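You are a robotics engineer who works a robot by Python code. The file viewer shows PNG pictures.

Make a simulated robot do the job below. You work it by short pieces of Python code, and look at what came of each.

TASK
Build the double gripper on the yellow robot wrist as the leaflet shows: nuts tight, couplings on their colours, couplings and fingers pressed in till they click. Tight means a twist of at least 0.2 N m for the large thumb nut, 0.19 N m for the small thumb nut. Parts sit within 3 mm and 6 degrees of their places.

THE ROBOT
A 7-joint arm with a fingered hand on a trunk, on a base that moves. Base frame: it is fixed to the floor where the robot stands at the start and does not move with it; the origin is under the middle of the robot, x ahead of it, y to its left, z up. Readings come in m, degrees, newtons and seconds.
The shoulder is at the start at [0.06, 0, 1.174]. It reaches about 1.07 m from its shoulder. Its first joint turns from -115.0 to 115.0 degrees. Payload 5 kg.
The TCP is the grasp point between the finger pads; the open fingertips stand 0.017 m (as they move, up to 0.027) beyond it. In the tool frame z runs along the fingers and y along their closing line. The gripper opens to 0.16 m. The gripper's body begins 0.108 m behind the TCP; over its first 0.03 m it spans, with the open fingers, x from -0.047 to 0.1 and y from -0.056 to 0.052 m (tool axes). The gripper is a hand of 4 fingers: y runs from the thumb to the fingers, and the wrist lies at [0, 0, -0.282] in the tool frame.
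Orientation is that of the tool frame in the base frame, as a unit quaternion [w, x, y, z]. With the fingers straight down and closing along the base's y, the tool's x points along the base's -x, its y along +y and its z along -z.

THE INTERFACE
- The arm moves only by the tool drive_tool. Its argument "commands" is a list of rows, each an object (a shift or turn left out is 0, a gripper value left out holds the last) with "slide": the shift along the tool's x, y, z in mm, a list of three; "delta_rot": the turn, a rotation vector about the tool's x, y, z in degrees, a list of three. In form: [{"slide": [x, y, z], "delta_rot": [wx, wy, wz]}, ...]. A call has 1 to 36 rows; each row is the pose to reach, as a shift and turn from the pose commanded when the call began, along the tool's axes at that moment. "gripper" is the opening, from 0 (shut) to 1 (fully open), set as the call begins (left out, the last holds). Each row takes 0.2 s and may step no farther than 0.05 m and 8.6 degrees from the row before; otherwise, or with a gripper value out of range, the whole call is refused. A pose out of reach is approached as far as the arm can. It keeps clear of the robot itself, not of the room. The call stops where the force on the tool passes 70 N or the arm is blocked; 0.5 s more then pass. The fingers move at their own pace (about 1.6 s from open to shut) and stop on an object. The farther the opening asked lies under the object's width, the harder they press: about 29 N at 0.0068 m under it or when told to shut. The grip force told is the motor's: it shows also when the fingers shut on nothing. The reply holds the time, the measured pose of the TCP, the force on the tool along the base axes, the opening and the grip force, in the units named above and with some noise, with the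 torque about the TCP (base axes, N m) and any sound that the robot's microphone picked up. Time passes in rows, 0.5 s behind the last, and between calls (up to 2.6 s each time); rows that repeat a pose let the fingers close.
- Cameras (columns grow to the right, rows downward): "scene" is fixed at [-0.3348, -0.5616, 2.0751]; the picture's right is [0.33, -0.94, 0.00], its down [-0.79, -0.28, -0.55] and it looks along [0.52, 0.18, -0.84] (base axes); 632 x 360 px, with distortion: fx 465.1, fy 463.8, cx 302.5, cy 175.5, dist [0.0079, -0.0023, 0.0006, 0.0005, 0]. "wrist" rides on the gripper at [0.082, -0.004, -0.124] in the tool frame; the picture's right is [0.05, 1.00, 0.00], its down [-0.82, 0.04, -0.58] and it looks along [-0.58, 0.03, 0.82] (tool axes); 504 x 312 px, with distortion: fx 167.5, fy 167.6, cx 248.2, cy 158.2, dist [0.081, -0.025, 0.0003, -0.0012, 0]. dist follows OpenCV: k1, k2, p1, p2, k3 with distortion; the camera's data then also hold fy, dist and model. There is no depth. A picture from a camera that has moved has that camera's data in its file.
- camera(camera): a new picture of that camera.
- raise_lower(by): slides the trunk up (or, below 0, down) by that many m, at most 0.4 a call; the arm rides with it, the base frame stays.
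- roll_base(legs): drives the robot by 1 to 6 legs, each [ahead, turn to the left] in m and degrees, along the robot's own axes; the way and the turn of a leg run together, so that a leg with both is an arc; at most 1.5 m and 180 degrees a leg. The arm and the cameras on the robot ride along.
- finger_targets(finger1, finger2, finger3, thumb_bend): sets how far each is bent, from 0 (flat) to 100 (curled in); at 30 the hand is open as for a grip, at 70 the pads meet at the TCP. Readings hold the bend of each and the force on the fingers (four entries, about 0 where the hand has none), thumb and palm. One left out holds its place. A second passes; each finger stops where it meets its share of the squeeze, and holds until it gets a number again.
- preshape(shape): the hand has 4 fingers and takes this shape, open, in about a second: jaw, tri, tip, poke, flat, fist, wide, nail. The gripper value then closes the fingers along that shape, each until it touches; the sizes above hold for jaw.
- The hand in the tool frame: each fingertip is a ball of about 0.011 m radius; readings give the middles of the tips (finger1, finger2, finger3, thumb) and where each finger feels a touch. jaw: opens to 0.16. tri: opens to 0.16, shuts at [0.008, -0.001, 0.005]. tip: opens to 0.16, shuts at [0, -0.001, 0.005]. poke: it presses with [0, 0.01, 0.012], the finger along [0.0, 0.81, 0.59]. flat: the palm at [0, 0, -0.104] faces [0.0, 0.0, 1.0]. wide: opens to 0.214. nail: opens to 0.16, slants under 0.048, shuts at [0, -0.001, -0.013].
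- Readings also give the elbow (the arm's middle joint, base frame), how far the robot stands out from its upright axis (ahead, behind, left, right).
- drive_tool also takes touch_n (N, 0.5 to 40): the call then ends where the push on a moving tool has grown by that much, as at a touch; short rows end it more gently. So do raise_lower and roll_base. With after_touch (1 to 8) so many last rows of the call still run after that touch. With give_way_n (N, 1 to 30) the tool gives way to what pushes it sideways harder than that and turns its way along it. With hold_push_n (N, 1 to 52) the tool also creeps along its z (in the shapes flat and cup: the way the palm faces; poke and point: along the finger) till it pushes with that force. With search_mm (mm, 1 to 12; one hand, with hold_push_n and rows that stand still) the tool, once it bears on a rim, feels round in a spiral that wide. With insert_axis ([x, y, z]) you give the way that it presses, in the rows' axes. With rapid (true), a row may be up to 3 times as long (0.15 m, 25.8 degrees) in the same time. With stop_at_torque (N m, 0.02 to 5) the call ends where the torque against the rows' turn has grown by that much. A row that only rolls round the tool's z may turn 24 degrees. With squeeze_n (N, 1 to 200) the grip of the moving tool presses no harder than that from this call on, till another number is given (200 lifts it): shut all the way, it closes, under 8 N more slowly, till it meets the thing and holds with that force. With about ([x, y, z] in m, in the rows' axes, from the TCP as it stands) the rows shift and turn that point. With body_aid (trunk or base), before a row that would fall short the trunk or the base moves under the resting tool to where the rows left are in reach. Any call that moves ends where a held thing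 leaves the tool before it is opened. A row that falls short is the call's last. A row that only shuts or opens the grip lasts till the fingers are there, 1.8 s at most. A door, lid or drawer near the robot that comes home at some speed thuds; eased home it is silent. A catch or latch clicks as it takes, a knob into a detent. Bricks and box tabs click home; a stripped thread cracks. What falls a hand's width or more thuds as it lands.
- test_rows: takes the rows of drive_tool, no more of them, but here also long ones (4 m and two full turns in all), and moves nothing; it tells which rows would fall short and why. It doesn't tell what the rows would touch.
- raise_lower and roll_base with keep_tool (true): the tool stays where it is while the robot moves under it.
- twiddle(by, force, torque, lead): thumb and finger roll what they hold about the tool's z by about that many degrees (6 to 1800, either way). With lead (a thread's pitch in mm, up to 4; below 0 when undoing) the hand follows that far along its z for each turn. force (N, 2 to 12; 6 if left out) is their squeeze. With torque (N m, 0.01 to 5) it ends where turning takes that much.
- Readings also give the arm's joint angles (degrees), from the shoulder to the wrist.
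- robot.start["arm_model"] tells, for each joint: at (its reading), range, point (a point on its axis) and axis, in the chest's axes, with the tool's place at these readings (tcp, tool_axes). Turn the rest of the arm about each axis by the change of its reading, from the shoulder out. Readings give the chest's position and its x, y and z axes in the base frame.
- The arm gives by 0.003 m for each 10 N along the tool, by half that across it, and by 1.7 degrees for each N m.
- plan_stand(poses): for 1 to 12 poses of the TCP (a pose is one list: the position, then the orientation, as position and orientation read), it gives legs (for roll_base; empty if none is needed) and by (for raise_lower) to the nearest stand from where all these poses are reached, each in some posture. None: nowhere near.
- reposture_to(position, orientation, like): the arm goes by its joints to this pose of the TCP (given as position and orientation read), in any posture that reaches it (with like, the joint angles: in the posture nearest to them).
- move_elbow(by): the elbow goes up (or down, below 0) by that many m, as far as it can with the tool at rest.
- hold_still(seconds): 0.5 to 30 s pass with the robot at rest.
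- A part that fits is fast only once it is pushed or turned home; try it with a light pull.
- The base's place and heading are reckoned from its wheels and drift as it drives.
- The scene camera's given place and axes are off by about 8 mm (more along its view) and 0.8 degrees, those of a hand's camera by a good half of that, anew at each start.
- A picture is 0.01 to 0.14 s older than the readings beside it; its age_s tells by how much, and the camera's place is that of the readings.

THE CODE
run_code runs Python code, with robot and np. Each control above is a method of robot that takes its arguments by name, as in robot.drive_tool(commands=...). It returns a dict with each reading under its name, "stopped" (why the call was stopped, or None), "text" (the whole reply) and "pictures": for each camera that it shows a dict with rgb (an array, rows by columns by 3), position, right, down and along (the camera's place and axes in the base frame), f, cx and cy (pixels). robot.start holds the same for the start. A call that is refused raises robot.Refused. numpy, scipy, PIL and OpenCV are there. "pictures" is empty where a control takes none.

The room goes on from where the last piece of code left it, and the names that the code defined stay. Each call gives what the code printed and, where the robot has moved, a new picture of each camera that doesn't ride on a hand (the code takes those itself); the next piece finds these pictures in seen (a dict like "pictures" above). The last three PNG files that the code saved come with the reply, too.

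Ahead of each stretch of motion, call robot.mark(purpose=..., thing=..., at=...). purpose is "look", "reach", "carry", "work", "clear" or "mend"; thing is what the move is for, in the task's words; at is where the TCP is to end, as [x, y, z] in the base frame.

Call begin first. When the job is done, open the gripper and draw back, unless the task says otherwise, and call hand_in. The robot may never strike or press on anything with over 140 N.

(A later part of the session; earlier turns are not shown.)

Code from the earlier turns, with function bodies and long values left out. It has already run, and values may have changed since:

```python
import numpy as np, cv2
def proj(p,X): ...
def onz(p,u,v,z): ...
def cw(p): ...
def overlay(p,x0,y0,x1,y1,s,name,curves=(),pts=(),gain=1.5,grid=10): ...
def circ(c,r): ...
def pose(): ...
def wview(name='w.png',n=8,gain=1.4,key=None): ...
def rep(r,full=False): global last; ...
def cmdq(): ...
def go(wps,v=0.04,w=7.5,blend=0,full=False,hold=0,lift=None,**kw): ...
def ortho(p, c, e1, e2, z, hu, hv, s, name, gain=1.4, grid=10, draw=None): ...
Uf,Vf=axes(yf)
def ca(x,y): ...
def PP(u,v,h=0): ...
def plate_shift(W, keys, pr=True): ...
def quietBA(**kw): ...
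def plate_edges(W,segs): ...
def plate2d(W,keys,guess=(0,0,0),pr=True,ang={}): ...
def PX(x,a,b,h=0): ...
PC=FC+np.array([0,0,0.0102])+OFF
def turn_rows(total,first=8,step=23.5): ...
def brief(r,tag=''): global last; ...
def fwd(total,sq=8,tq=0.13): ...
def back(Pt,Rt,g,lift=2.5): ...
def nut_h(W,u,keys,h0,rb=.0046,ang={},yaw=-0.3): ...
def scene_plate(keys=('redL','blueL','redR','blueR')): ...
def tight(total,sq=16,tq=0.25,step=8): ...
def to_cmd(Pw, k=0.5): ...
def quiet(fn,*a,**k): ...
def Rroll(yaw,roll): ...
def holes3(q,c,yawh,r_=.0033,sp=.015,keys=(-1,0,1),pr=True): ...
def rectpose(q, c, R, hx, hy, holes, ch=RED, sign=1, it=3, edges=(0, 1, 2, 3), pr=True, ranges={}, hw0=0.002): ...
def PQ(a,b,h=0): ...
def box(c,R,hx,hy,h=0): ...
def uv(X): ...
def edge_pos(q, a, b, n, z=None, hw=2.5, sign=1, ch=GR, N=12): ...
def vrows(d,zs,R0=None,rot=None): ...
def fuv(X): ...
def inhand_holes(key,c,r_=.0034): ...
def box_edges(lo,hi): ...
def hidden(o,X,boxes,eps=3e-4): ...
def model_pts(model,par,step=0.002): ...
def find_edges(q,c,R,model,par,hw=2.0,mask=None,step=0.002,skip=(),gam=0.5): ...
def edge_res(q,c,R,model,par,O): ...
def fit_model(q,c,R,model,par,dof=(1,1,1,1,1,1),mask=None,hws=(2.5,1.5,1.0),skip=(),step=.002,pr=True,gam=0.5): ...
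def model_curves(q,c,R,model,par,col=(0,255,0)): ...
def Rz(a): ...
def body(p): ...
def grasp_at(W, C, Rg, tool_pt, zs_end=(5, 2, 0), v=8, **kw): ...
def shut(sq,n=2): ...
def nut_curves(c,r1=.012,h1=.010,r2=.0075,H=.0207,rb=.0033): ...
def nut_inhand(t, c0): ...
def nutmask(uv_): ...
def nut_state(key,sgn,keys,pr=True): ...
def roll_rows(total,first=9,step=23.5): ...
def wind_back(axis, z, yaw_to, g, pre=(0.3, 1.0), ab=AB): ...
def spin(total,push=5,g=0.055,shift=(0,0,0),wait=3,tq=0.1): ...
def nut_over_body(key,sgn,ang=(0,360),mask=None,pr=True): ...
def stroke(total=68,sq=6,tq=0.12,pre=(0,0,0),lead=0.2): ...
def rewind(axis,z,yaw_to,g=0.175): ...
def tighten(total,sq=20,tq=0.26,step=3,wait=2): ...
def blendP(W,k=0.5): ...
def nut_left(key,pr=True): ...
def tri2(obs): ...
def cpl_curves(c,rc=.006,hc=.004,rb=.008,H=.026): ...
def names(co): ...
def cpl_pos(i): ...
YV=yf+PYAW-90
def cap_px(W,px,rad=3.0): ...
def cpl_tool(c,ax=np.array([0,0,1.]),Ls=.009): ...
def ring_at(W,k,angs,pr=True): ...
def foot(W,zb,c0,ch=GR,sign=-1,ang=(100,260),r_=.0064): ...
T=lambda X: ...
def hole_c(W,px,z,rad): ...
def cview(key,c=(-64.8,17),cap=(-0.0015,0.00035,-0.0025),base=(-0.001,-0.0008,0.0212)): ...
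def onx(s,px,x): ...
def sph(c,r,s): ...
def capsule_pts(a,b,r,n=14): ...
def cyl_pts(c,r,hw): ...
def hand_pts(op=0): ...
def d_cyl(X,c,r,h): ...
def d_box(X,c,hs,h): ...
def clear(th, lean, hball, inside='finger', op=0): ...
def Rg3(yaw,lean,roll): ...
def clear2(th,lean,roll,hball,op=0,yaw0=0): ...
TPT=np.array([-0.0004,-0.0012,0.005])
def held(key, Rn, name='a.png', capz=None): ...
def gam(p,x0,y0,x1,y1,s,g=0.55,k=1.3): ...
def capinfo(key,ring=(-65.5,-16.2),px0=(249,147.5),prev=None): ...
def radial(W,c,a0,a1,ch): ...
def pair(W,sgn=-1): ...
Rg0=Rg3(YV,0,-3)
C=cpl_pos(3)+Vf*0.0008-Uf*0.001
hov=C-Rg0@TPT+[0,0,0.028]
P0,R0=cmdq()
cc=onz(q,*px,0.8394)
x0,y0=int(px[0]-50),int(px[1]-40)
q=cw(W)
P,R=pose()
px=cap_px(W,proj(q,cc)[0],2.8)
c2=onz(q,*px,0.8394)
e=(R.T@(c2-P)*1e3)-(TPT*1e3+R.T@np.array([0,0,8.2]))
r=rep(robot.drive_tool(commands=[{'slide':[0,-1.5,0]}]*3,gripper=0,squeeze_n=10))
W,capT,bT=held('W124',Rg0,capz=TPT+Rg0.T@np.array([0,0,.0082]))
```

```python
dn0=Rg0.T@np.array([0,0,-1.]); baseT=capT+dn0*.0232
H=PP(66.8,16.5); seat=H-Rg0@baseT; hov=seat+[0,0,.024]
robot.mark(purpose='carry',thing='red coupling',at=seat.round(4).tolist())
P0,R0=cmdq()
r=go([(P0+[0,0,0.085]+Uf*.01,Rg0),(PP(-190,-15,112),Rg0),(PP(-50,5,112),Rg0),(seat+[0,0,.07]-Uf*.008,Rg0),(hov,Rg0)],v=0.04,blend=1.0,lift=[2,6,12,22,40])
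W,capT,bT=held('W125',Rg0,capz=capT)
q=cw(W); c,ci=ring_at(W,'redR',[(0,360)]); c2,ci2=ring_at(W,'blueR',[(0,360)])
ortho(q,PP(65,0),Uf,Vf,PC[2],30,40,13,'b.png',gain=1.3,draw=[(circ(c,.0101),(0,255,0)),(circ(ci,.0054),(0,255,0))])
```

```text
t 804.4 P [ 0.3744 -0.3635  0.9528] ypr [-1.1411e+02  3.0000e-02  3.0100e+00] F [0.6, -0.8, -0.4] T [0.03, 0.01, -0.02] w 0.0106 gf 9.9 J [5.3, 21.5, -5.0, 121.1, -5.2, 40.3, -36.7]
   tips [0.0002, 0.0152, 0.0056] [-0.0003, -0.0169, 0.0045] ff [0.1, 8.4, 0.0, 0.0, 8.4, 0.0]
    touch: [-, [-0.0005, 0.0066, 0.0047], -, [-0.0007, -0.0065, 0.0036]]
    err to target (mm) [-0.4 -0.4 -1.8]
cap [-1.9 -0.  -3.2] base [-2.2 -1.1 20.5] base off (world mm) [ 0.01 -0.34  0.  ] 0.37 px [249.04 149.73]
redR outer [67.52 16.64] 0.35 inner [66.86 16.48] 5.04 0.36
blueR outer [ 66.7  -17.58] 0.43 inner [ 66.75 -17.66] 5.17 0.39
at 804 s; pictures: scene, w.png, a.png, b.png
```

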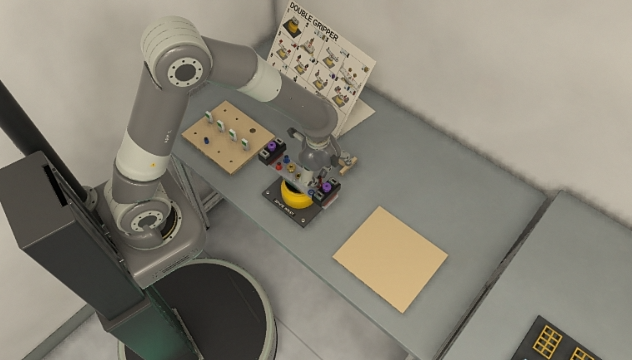

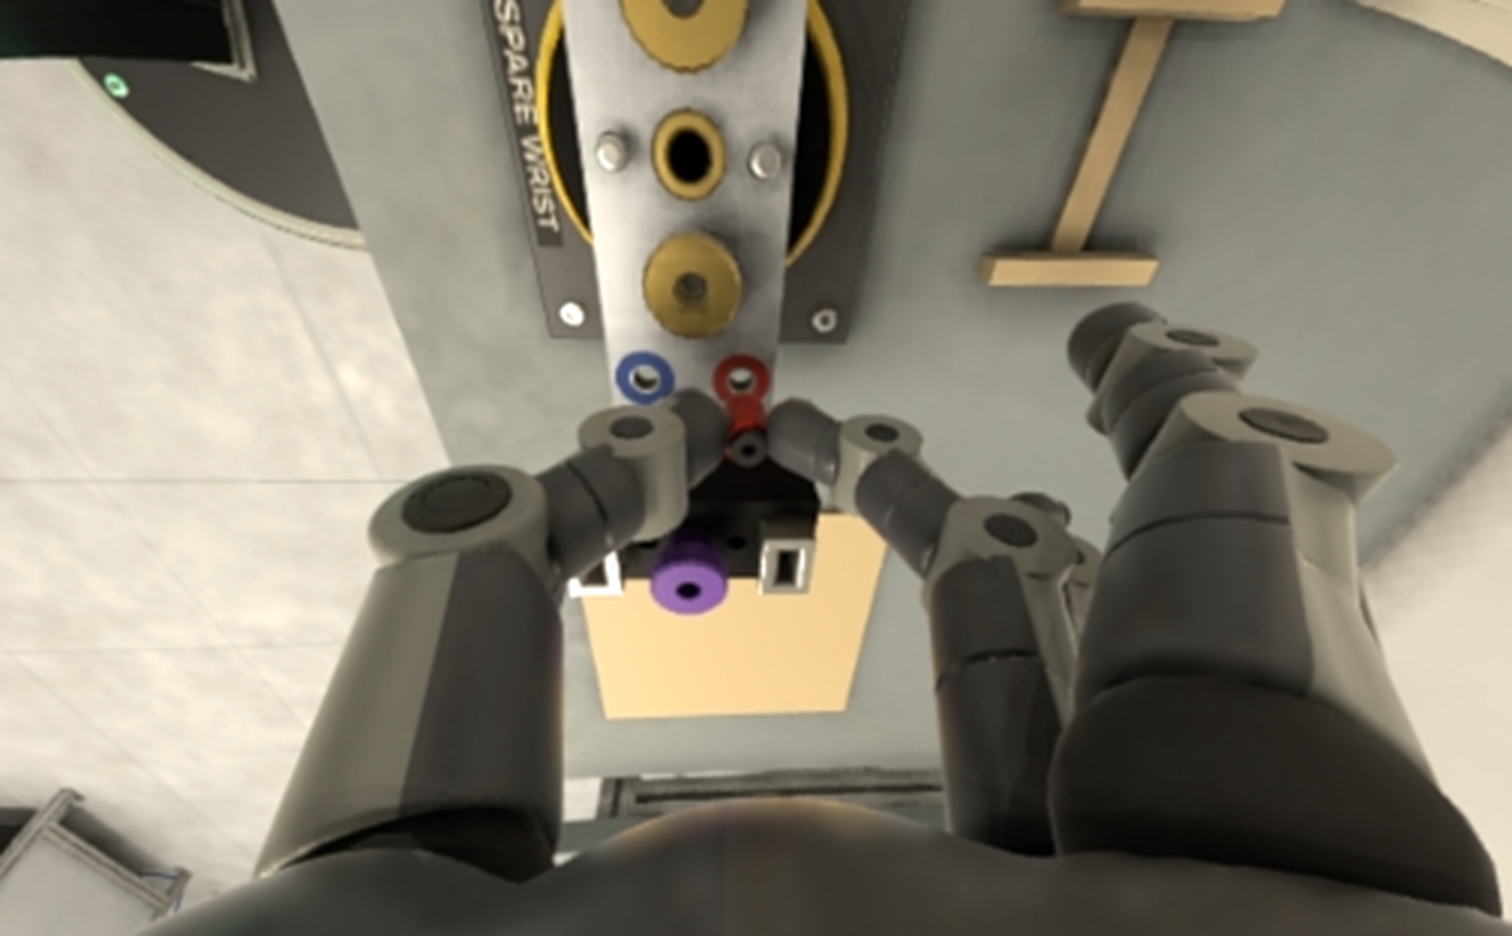

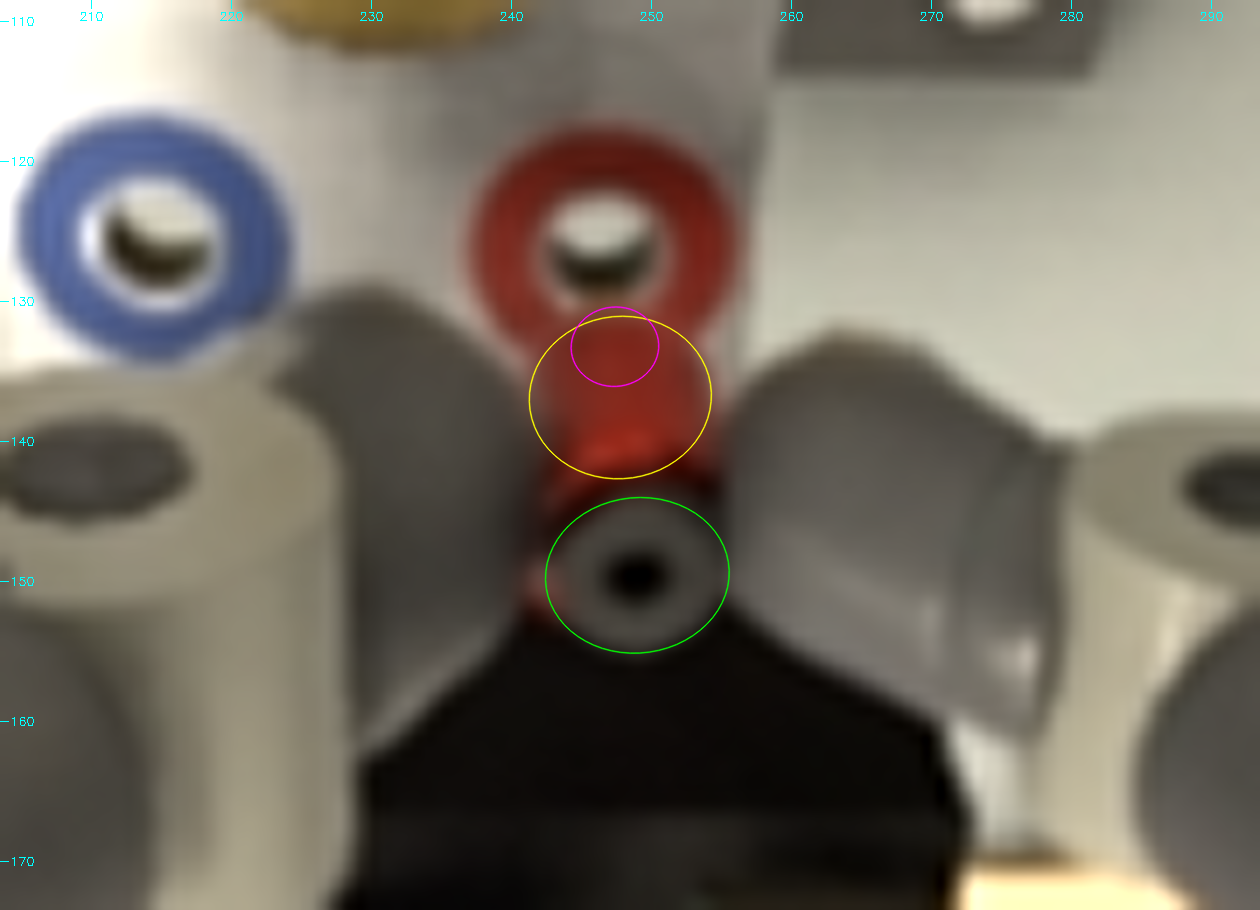

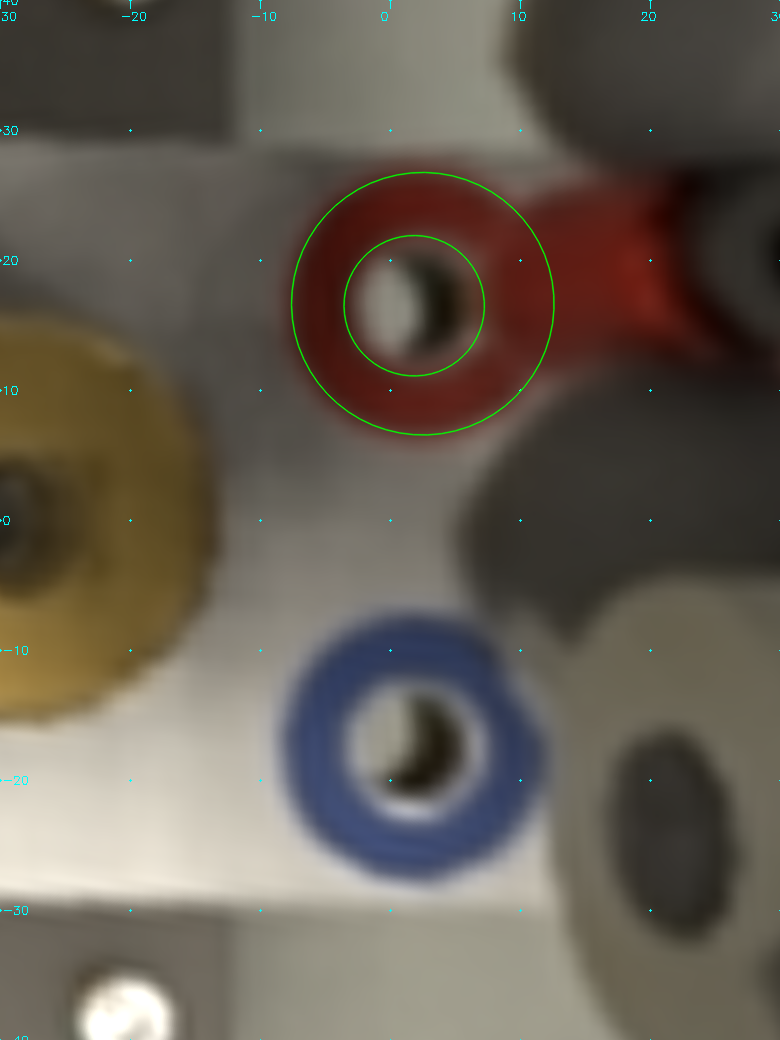

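```python
P,R=pose(); bT=np.array([-0.0017,-0.0013,0.0203]); tipT=bT+dn0*.0075; tip=P+R@tipT; c=PP(67.05,16.5); print('tip',uv(tip).round(2),'meas-cmd',((P-cmdq()[0])*1e3).round(1))
d=(c-tip+(P-cmdq()[0])*0.4)*[1,1,0]; print('trim',(d*1e3).round(2))
assert np.linalg.norm(d)<0.002
rows=vrows(d*.7,[3])+vrows(d,[6.5,9.5,12,13.5,15,16.3,17.6,18.9,20.2,21.5,22.8,24])
r=rep(robot.drive_tool(commands=rows,touch_n=3))
W,c_,b_=held('W126',Rg0,capz=capT); P,R=pose(); print('base',uv(P+R@bT).round(1)); ring_at(W,'blueR',[(110,300)])
ortho(cw(W),PP(65,0),Uf,Vf,PC[2],30,40,13,'b.png',gain=1.6)
```

```text
tip [67.77 16.69 14.45] meas-cmd [ 0.6 -0.5 -1. ]
trim [ 0.37  0.54 -0.  ]
t 806.7 P [ 0.3748 -0.3637  0.9377] ypr [-1.1418e+02 -6.0000e-02  3.1100e+00] F [-0.9, -0.3, 0.1] T [0.01, 0.01, 0.02] w 0.0109 gf 9.6 J [5.4, 23.2, -4.8, 121.4, -4.3, 37.9, -36.1]
   tips [-0.0006, 0.0141, 0.0063] [-0.0003, -0.0169, 0.0045] ff [0.0, 8.4, 0.0, 0.1, 8.9, 0.1]
    touch: [-, [-0.0012, 0.0075, 0.0047], -, [-0.0026, -0.0078, 0.0037]]
    stopped in row 9: the force on the tool changed by as much as was asked; the commanded pose now lies on the row's line, as far along as the tool got
cap [-2.4 -0.1 -3.2] base [-2.9 -2.  20.5] base off (world mm) [-0.78 -0.17  0.  ] 0.56 px [248.89 150.23]
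base [67.8 17.1  6.8]
blueR outer [ 72.25 -20.42] 0.7 inner [ 69.73 -19.4 ] 5.39 0.37
at 807 s; pictures: scene, w.png, a.png, b.png
```

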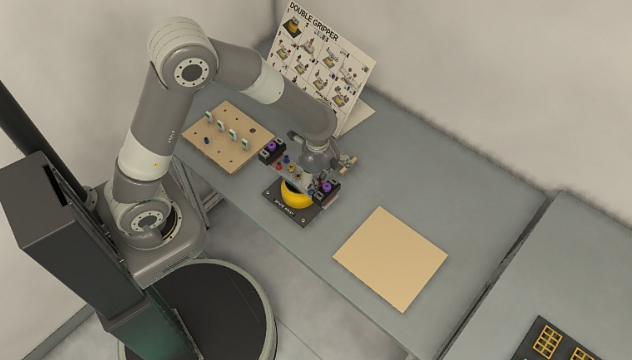

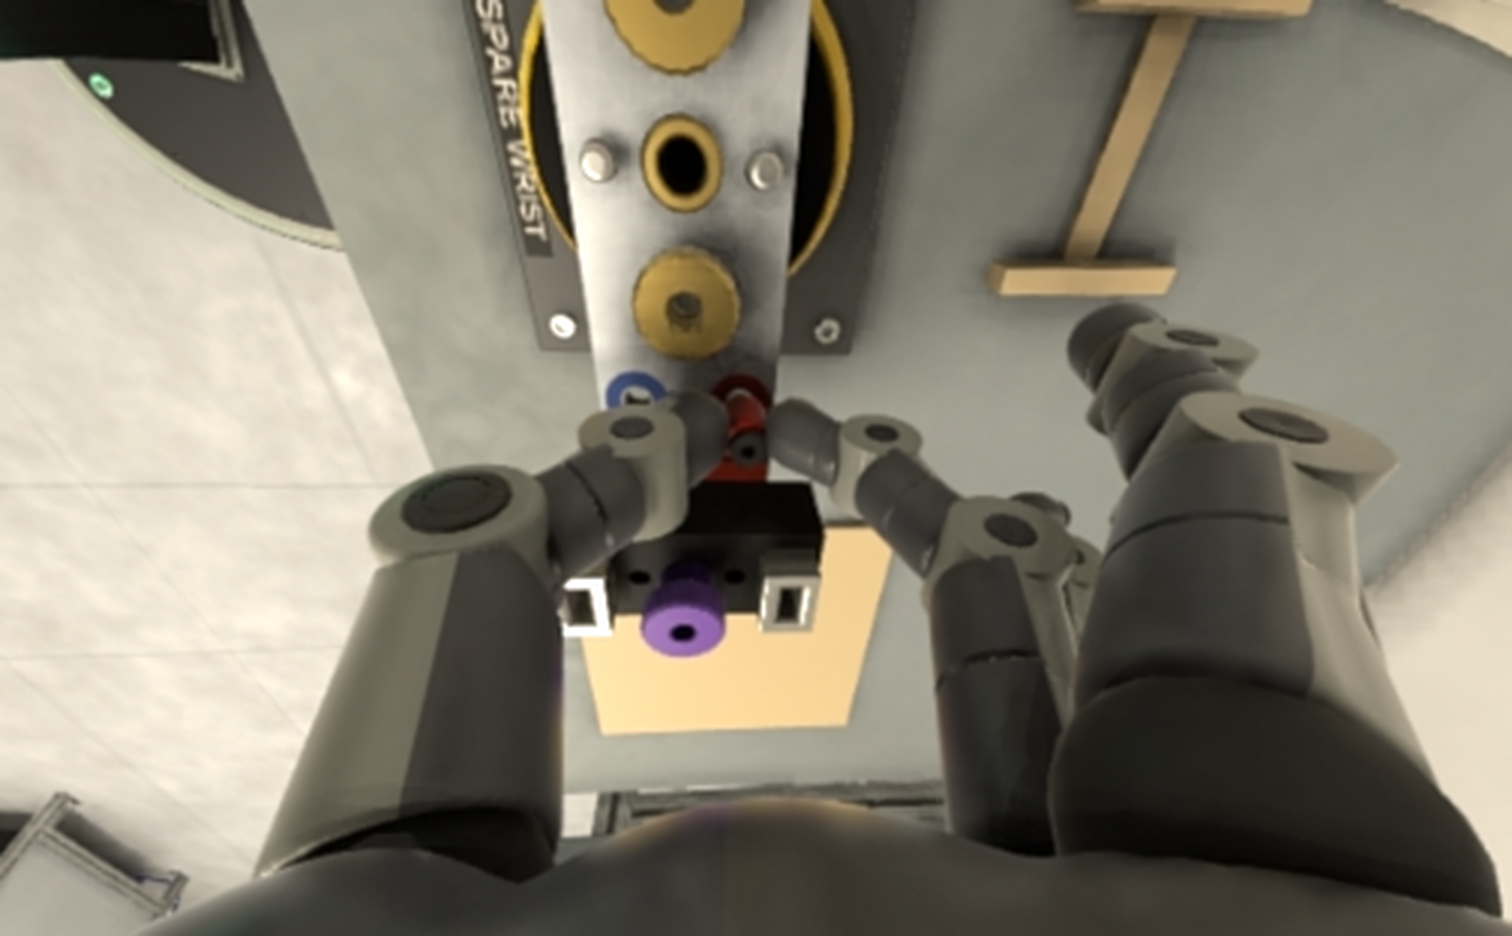

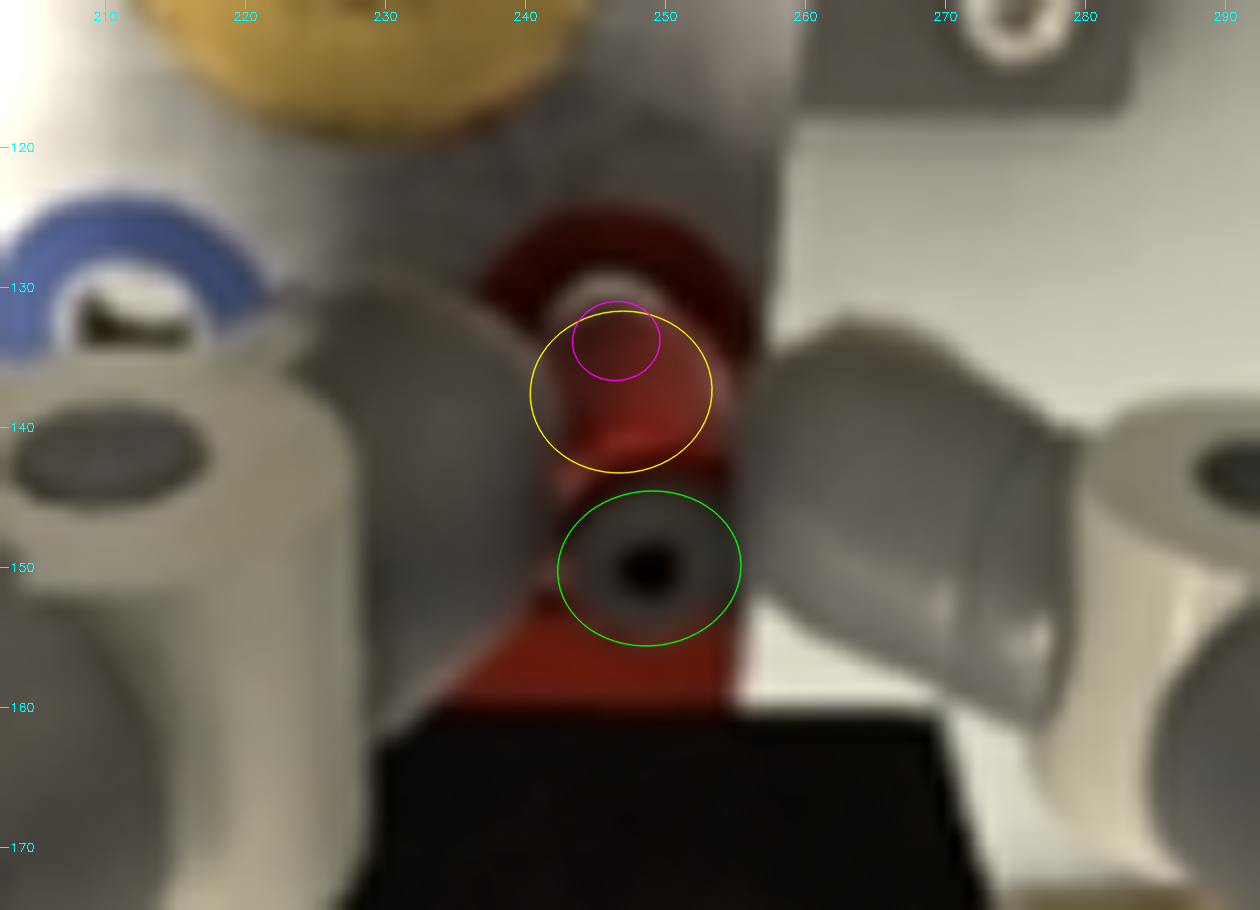

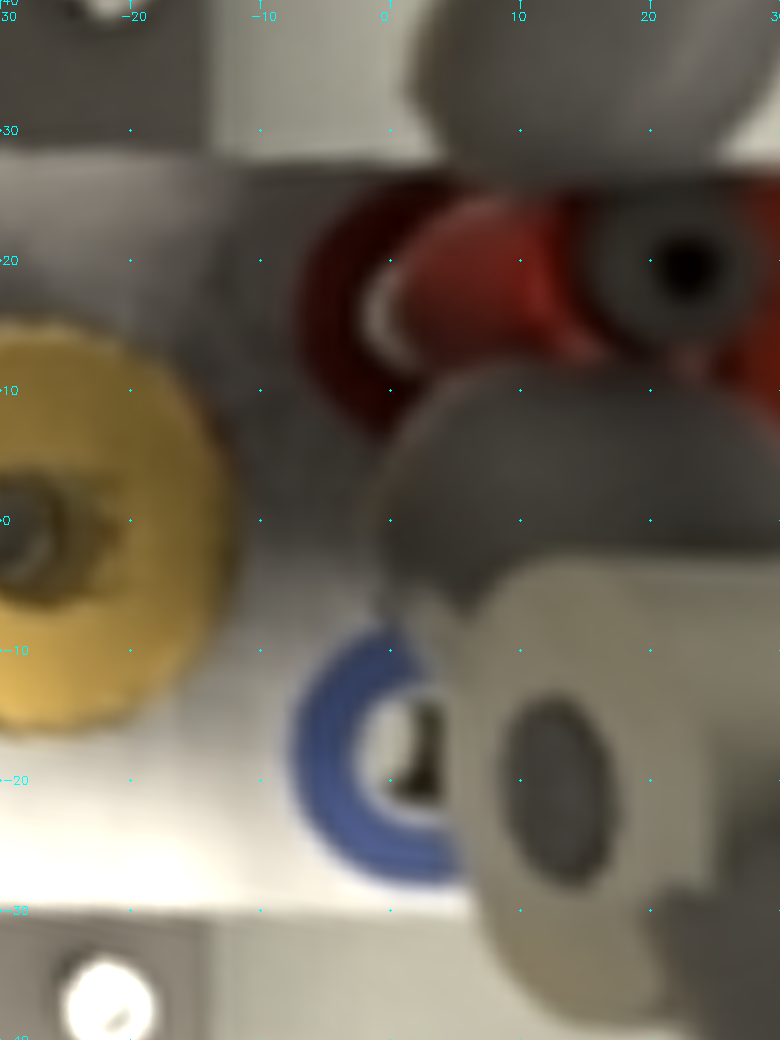

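```python
d=-Vf*0.0010-Uf*0.0004
r=rep(robot.drive_tool(commands=vrows(d*.6,[-0.6])+vrows(d,[-0.3,1,2,3,4,5,6]),touch_n=4))
W,c_,b_=held('W127',Rg0,capz=capT); P,R=pose(); print('base',uv(P+R@bT).round(1))
ortho(cw(W),PP(65,0),Uf,Vf,PC[2],30,40,13,'b.png',gain=1.8); print(uv(cw(W)['position']))
```

```text
t 808.9 P [ 0.3738 -0.3625  0.9354] ypr [-1.1415e+02 -9.0000e-02  3.0800e+00] F [0.1, -0.1, 1.3] T [-0.01, 0.04, -0.01] w 0.011 gf 10.1 J [5.4, 23.4, -4.7, 121.7, -4.0, 37.3, -36.0]
   tips [-0.0006, 0.0141, 0.0063] [-0.0003, -0.0169, 0.0045] ff [0.0, 9.4, 0.1, 0.1, 9.1, 0.0]
    touch: [-, [-0.0018, 0.0067, 0.0049], -, [-0.0017, -0.0072, 0.0044]]
    stopped in row 8: the force on the tool changed by as much as was asked; the commanded pose now lies on the row's line, as far along as the tool got
cap [-2.5 -0.1 -3.2] base [-4.2 -1.5 20.5] base off (world mm) [-0.83 -1.46  0.  ] 0.48 px [248.96 150.3 ]
base [67.1 15.7  4.6]
[-10.81650245   5.94276862 150.50153752]
at 809 s; pictures: scene, w.png, a.png, b.png
```

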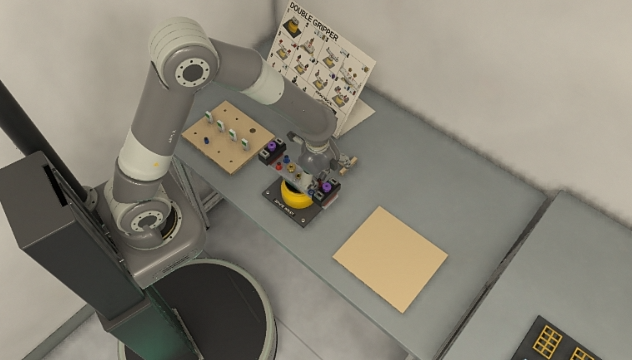

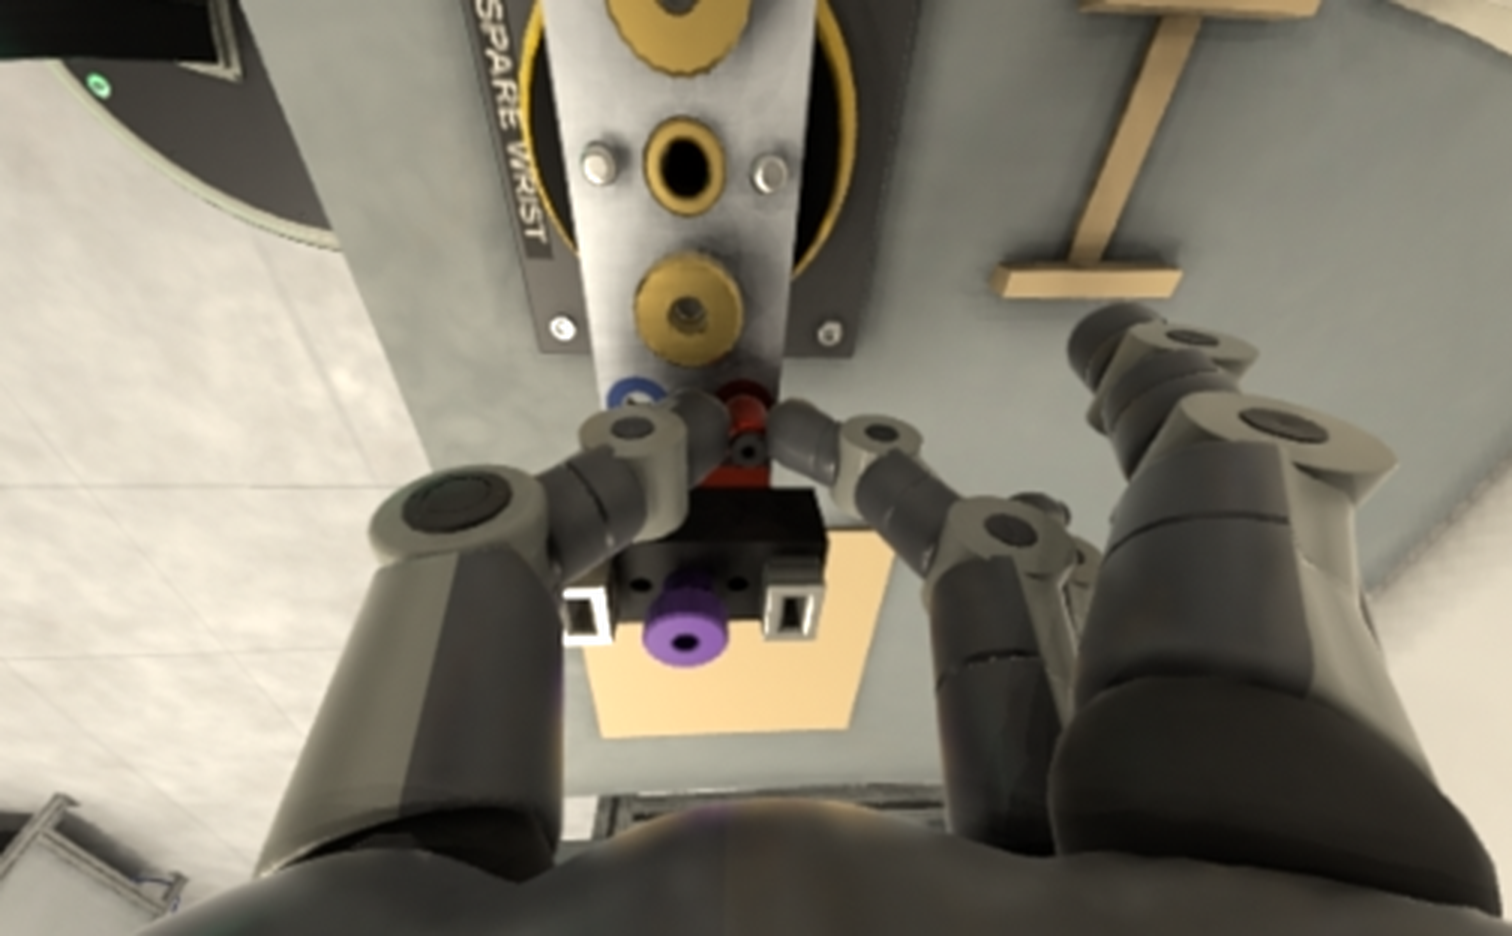

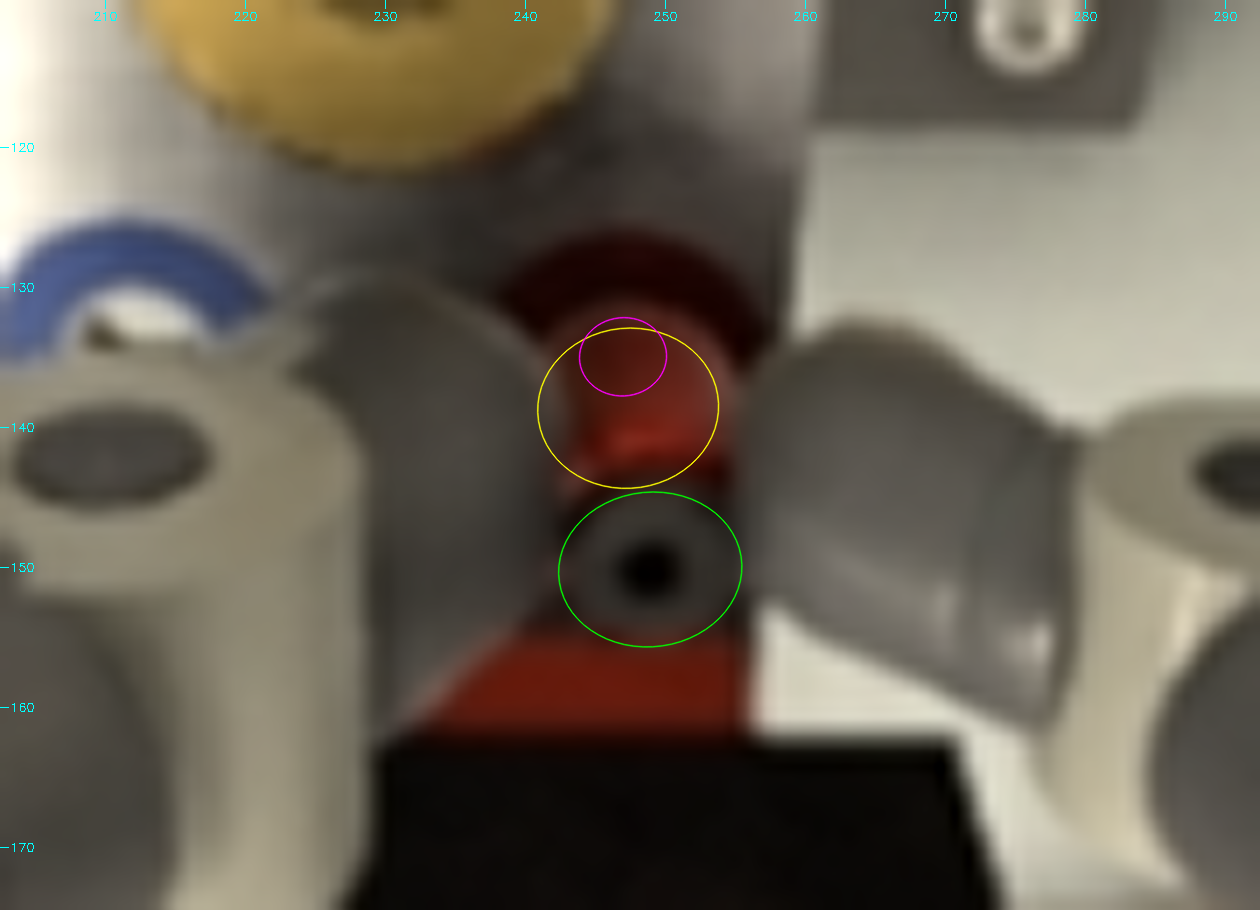

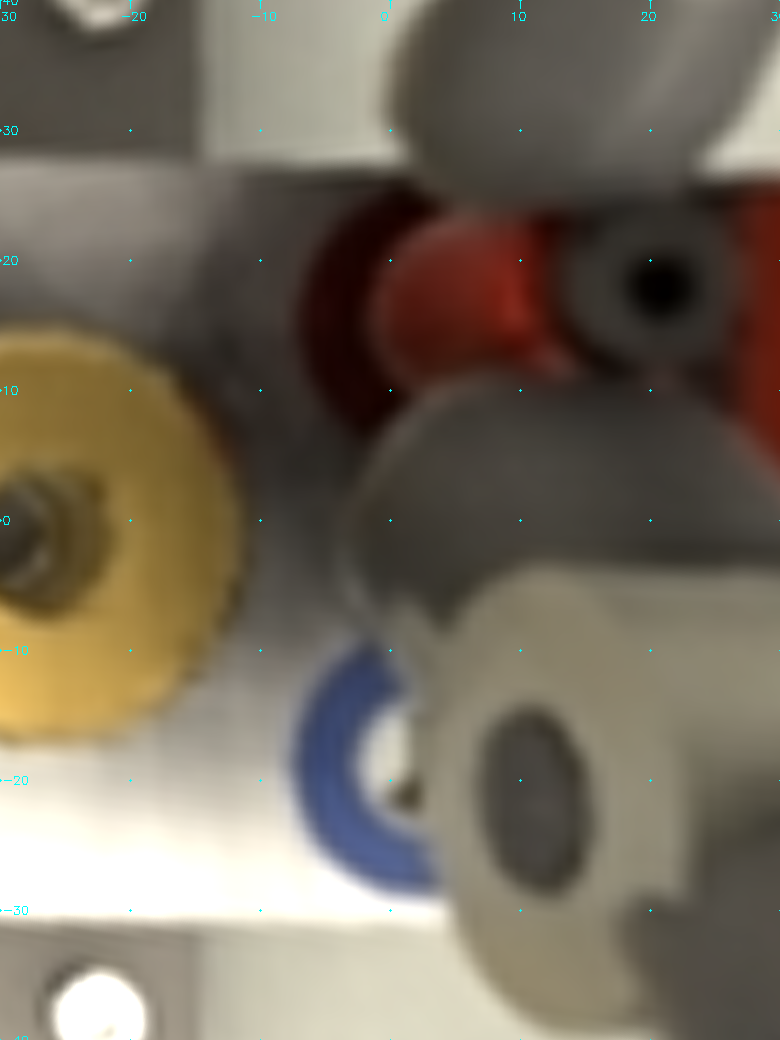

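```python
robot.mark(purpose='work',thing='red coupling',at=(cmdq()[0]-[0,0,.006]).round(4).tolist())
r=rep(robot.drive_tool(commands=vrows(np.zeros(3),[0.2,0.6,1.5,2.7,3.9,5.1,6.3,7.5,8.7,9.9,11,12]),gripper=0,squeeze_n=28,touch_n=20))
print(cmdq()[0])
W,c_,b_=held('W128',Rg0,capz=capT)
```

```text
t 811.5 P [ 0.3737 -0.3621  0.9288] ypr [-1.1416e+02 -7.0000e-02  3.2400e+00] F [-0.5, 0.6, 13.0] T [0.04, 0.12, 0.0] w 0.011 gf 28.3 J [5.5, 24.3, -4.5, 121.7, -3.6, 36.2, -35.8]
   tips [-0.0005, 0.0138, 0.0042] [0.0007, -0.0164, 0.0033] ff [0.0, 27.1, 0.0, 0.0, 32.5, 0.0]
    touch: [-, [-0.0012, 0.0069, 0.0051], -, [-0.001, -0.0078, 0.006]]
    heard: snap
[ 0.37354914 -0.36160931  0.92357102]
cap [-3.7  0.4 -3.1] base [-6.4  0.4 20.6] base off (world mm) [ 0.04 -3.    0.  ] 0.57 px [249.42 151.45]
at 812 s; pictures: scene, w.png, a.png
```

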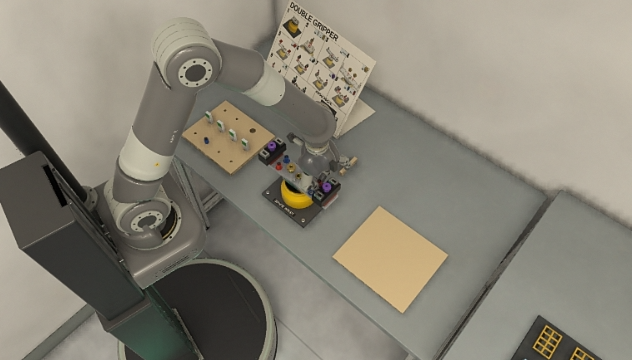

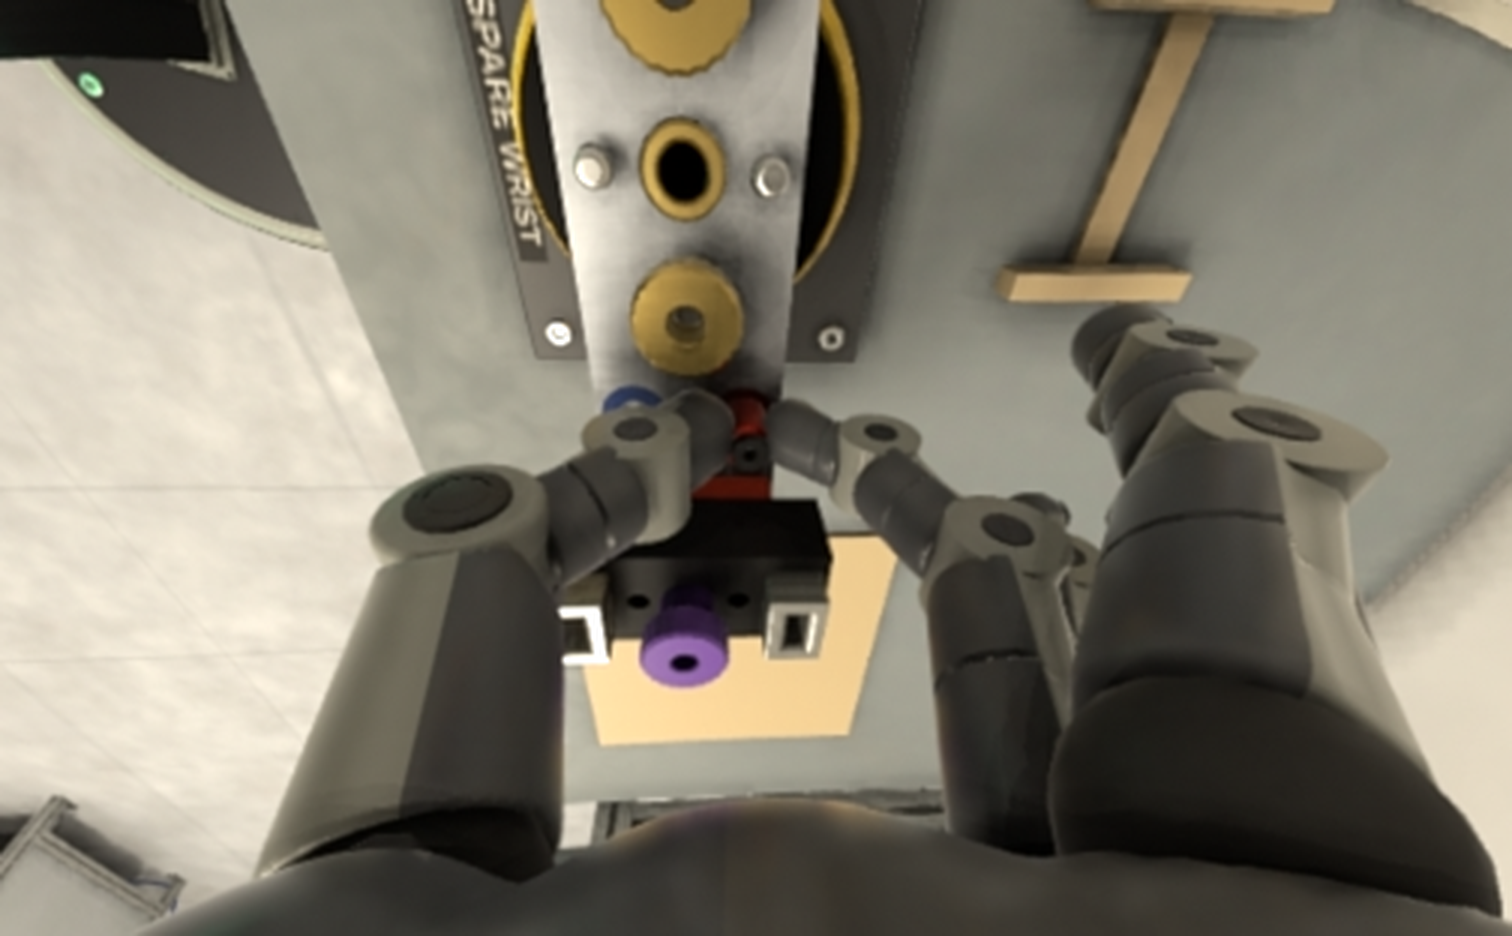

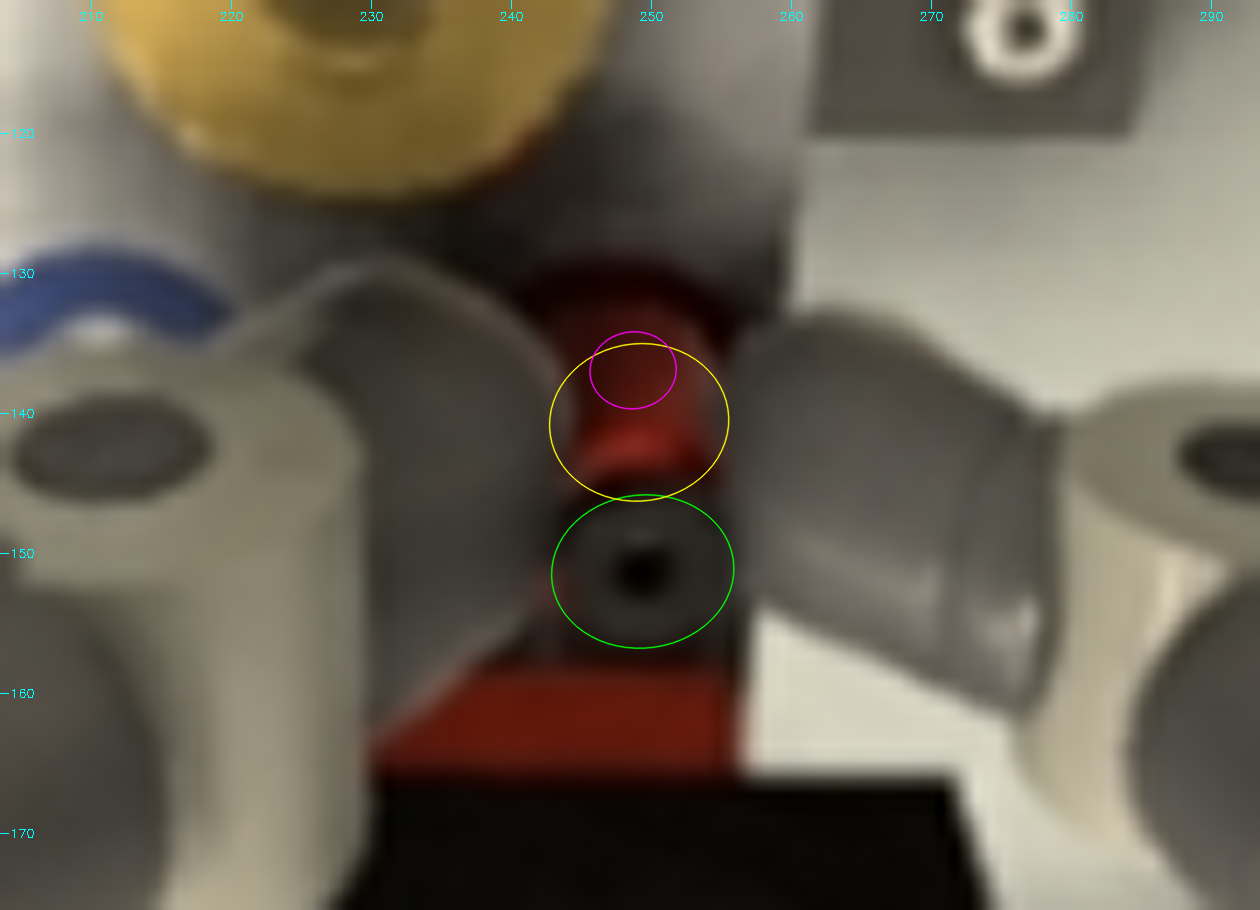

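```python
r=rep(robot.drive_tool(commands=vrows(np.zeros(3),[-3,-6,-7.5,-8.2,-8.2,-8.2])))
mf=r['mean force'] if 'mean force' in r else r['ft_force']; print(mf)
if mf[2]<-2.5:
    P0,R0=cmdq()
    robot.mark(purpose='clear',thing='red coupling',at=[P0[0],P0[1],1.0])
    r=brief(robot.drive_tool(commands=vrows(np.zeros(3),[2,2,2]),gripper=0.17))
    RgR=Rg3(YV,-13,-7)
    C=cpl_pos(2)+Vf*0.0008-Uf*0.001; C[2]=0.8394-0.0075
    hov=C-RgR@TPT+[0,0,0.028]
    robot.mark(purpose='reach',thing='blue coupling',at=(C-RgR@TPT).round(4).tolist())
    P0,R0=cmdq()
    r=go([(P0+[0,0,0.06],R0),(PP(-30,0,98),Rg3(YV,-3,-4)),(PP(-190,-30,98),Rg3(YV,-8,-6)),(hov+[0,0,0.055],RgR),(hov,RgR)],v=0.04,blend=1.0,lift=[3,10,22,38])
    W=wview('w.png',8,key='W129'); q=cw(W)
    cc=C.copy(); cc[2]=0.8394; px=cap_px(W,proj(q,cc)[0],3); px=cap_px(W,px,2.6); cc=onz(q,*px,0.8394); print(px,fuv(cc))
    x0,y0=int(px[0]-50),int(px[1]-40)
    overlay(q,x0,y0,x0+100,y0+80,12,'a.png',curves=cpl_curves(cc,.0057,.0035,.007,.0237),gain=1.6)
```

```text
t 812.8 P [ 0.375  -0.3627  0.9295] ypr [-1.1411e+02 -7.0000e-02  3.1000e+00] F [0.8, 0.1, -4.8] T [-0.01, 0.0, 0.05] w 0.0107 gf 28.7 J [5.6, 24.1, -4.5, 121.7, -3.7, 36.6, -35.9]
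   tips [-0.0005, 0.0138, 0.0042] [0.0007, -0.0164, 0.0033] ff [0.0, 24.9, 0.1, 0.1, 24.8, 0.0]
    mean force: [0.18, -0.25, -5.63]
    touch: [-, [-0.0013, 0.0072, 0.0056], -, [-0.0022, -0.0073, 0.0043]]
[0.18, -0.25, -5.63]
 t 813.9 [ 0.3753 -0.3629  0.9299] yaw -114.11 F [0.6, 0.0, 0.9] T [0.0, -0.01, 0.01] w 0.027 ff 0.1 1.5 J 5.5 -4.5 -35.9 [None, None, None, [0.004, -0.0282, 0.017]] []
t 818.3 P [0.4813 0.0656 0.8629] ypr [-113.91  -13.39    7.13] F [-0.2, 0.6, 0.1] T [-0.02, 0.01, 0.0] w 0.0276 gf 0.1 J [-52.4, 34.9, 6.8, 119.3, -43.5, 41.0, 63.2]
   tips [0.0, 0.0242, 0.0055] [-0.0003, -0.0272, 0.0036] ff [0.1, 0.0, 0.1, 0.1, 0.0, 0.1]
    err to target (mm) [ 1.2 -1.9 -1.9]
[243.18389703 127.8466843 ] [-372.01060239  -58.69397032  839.4       ]
at 818 s; pictures: scene, w.png, a.png
```

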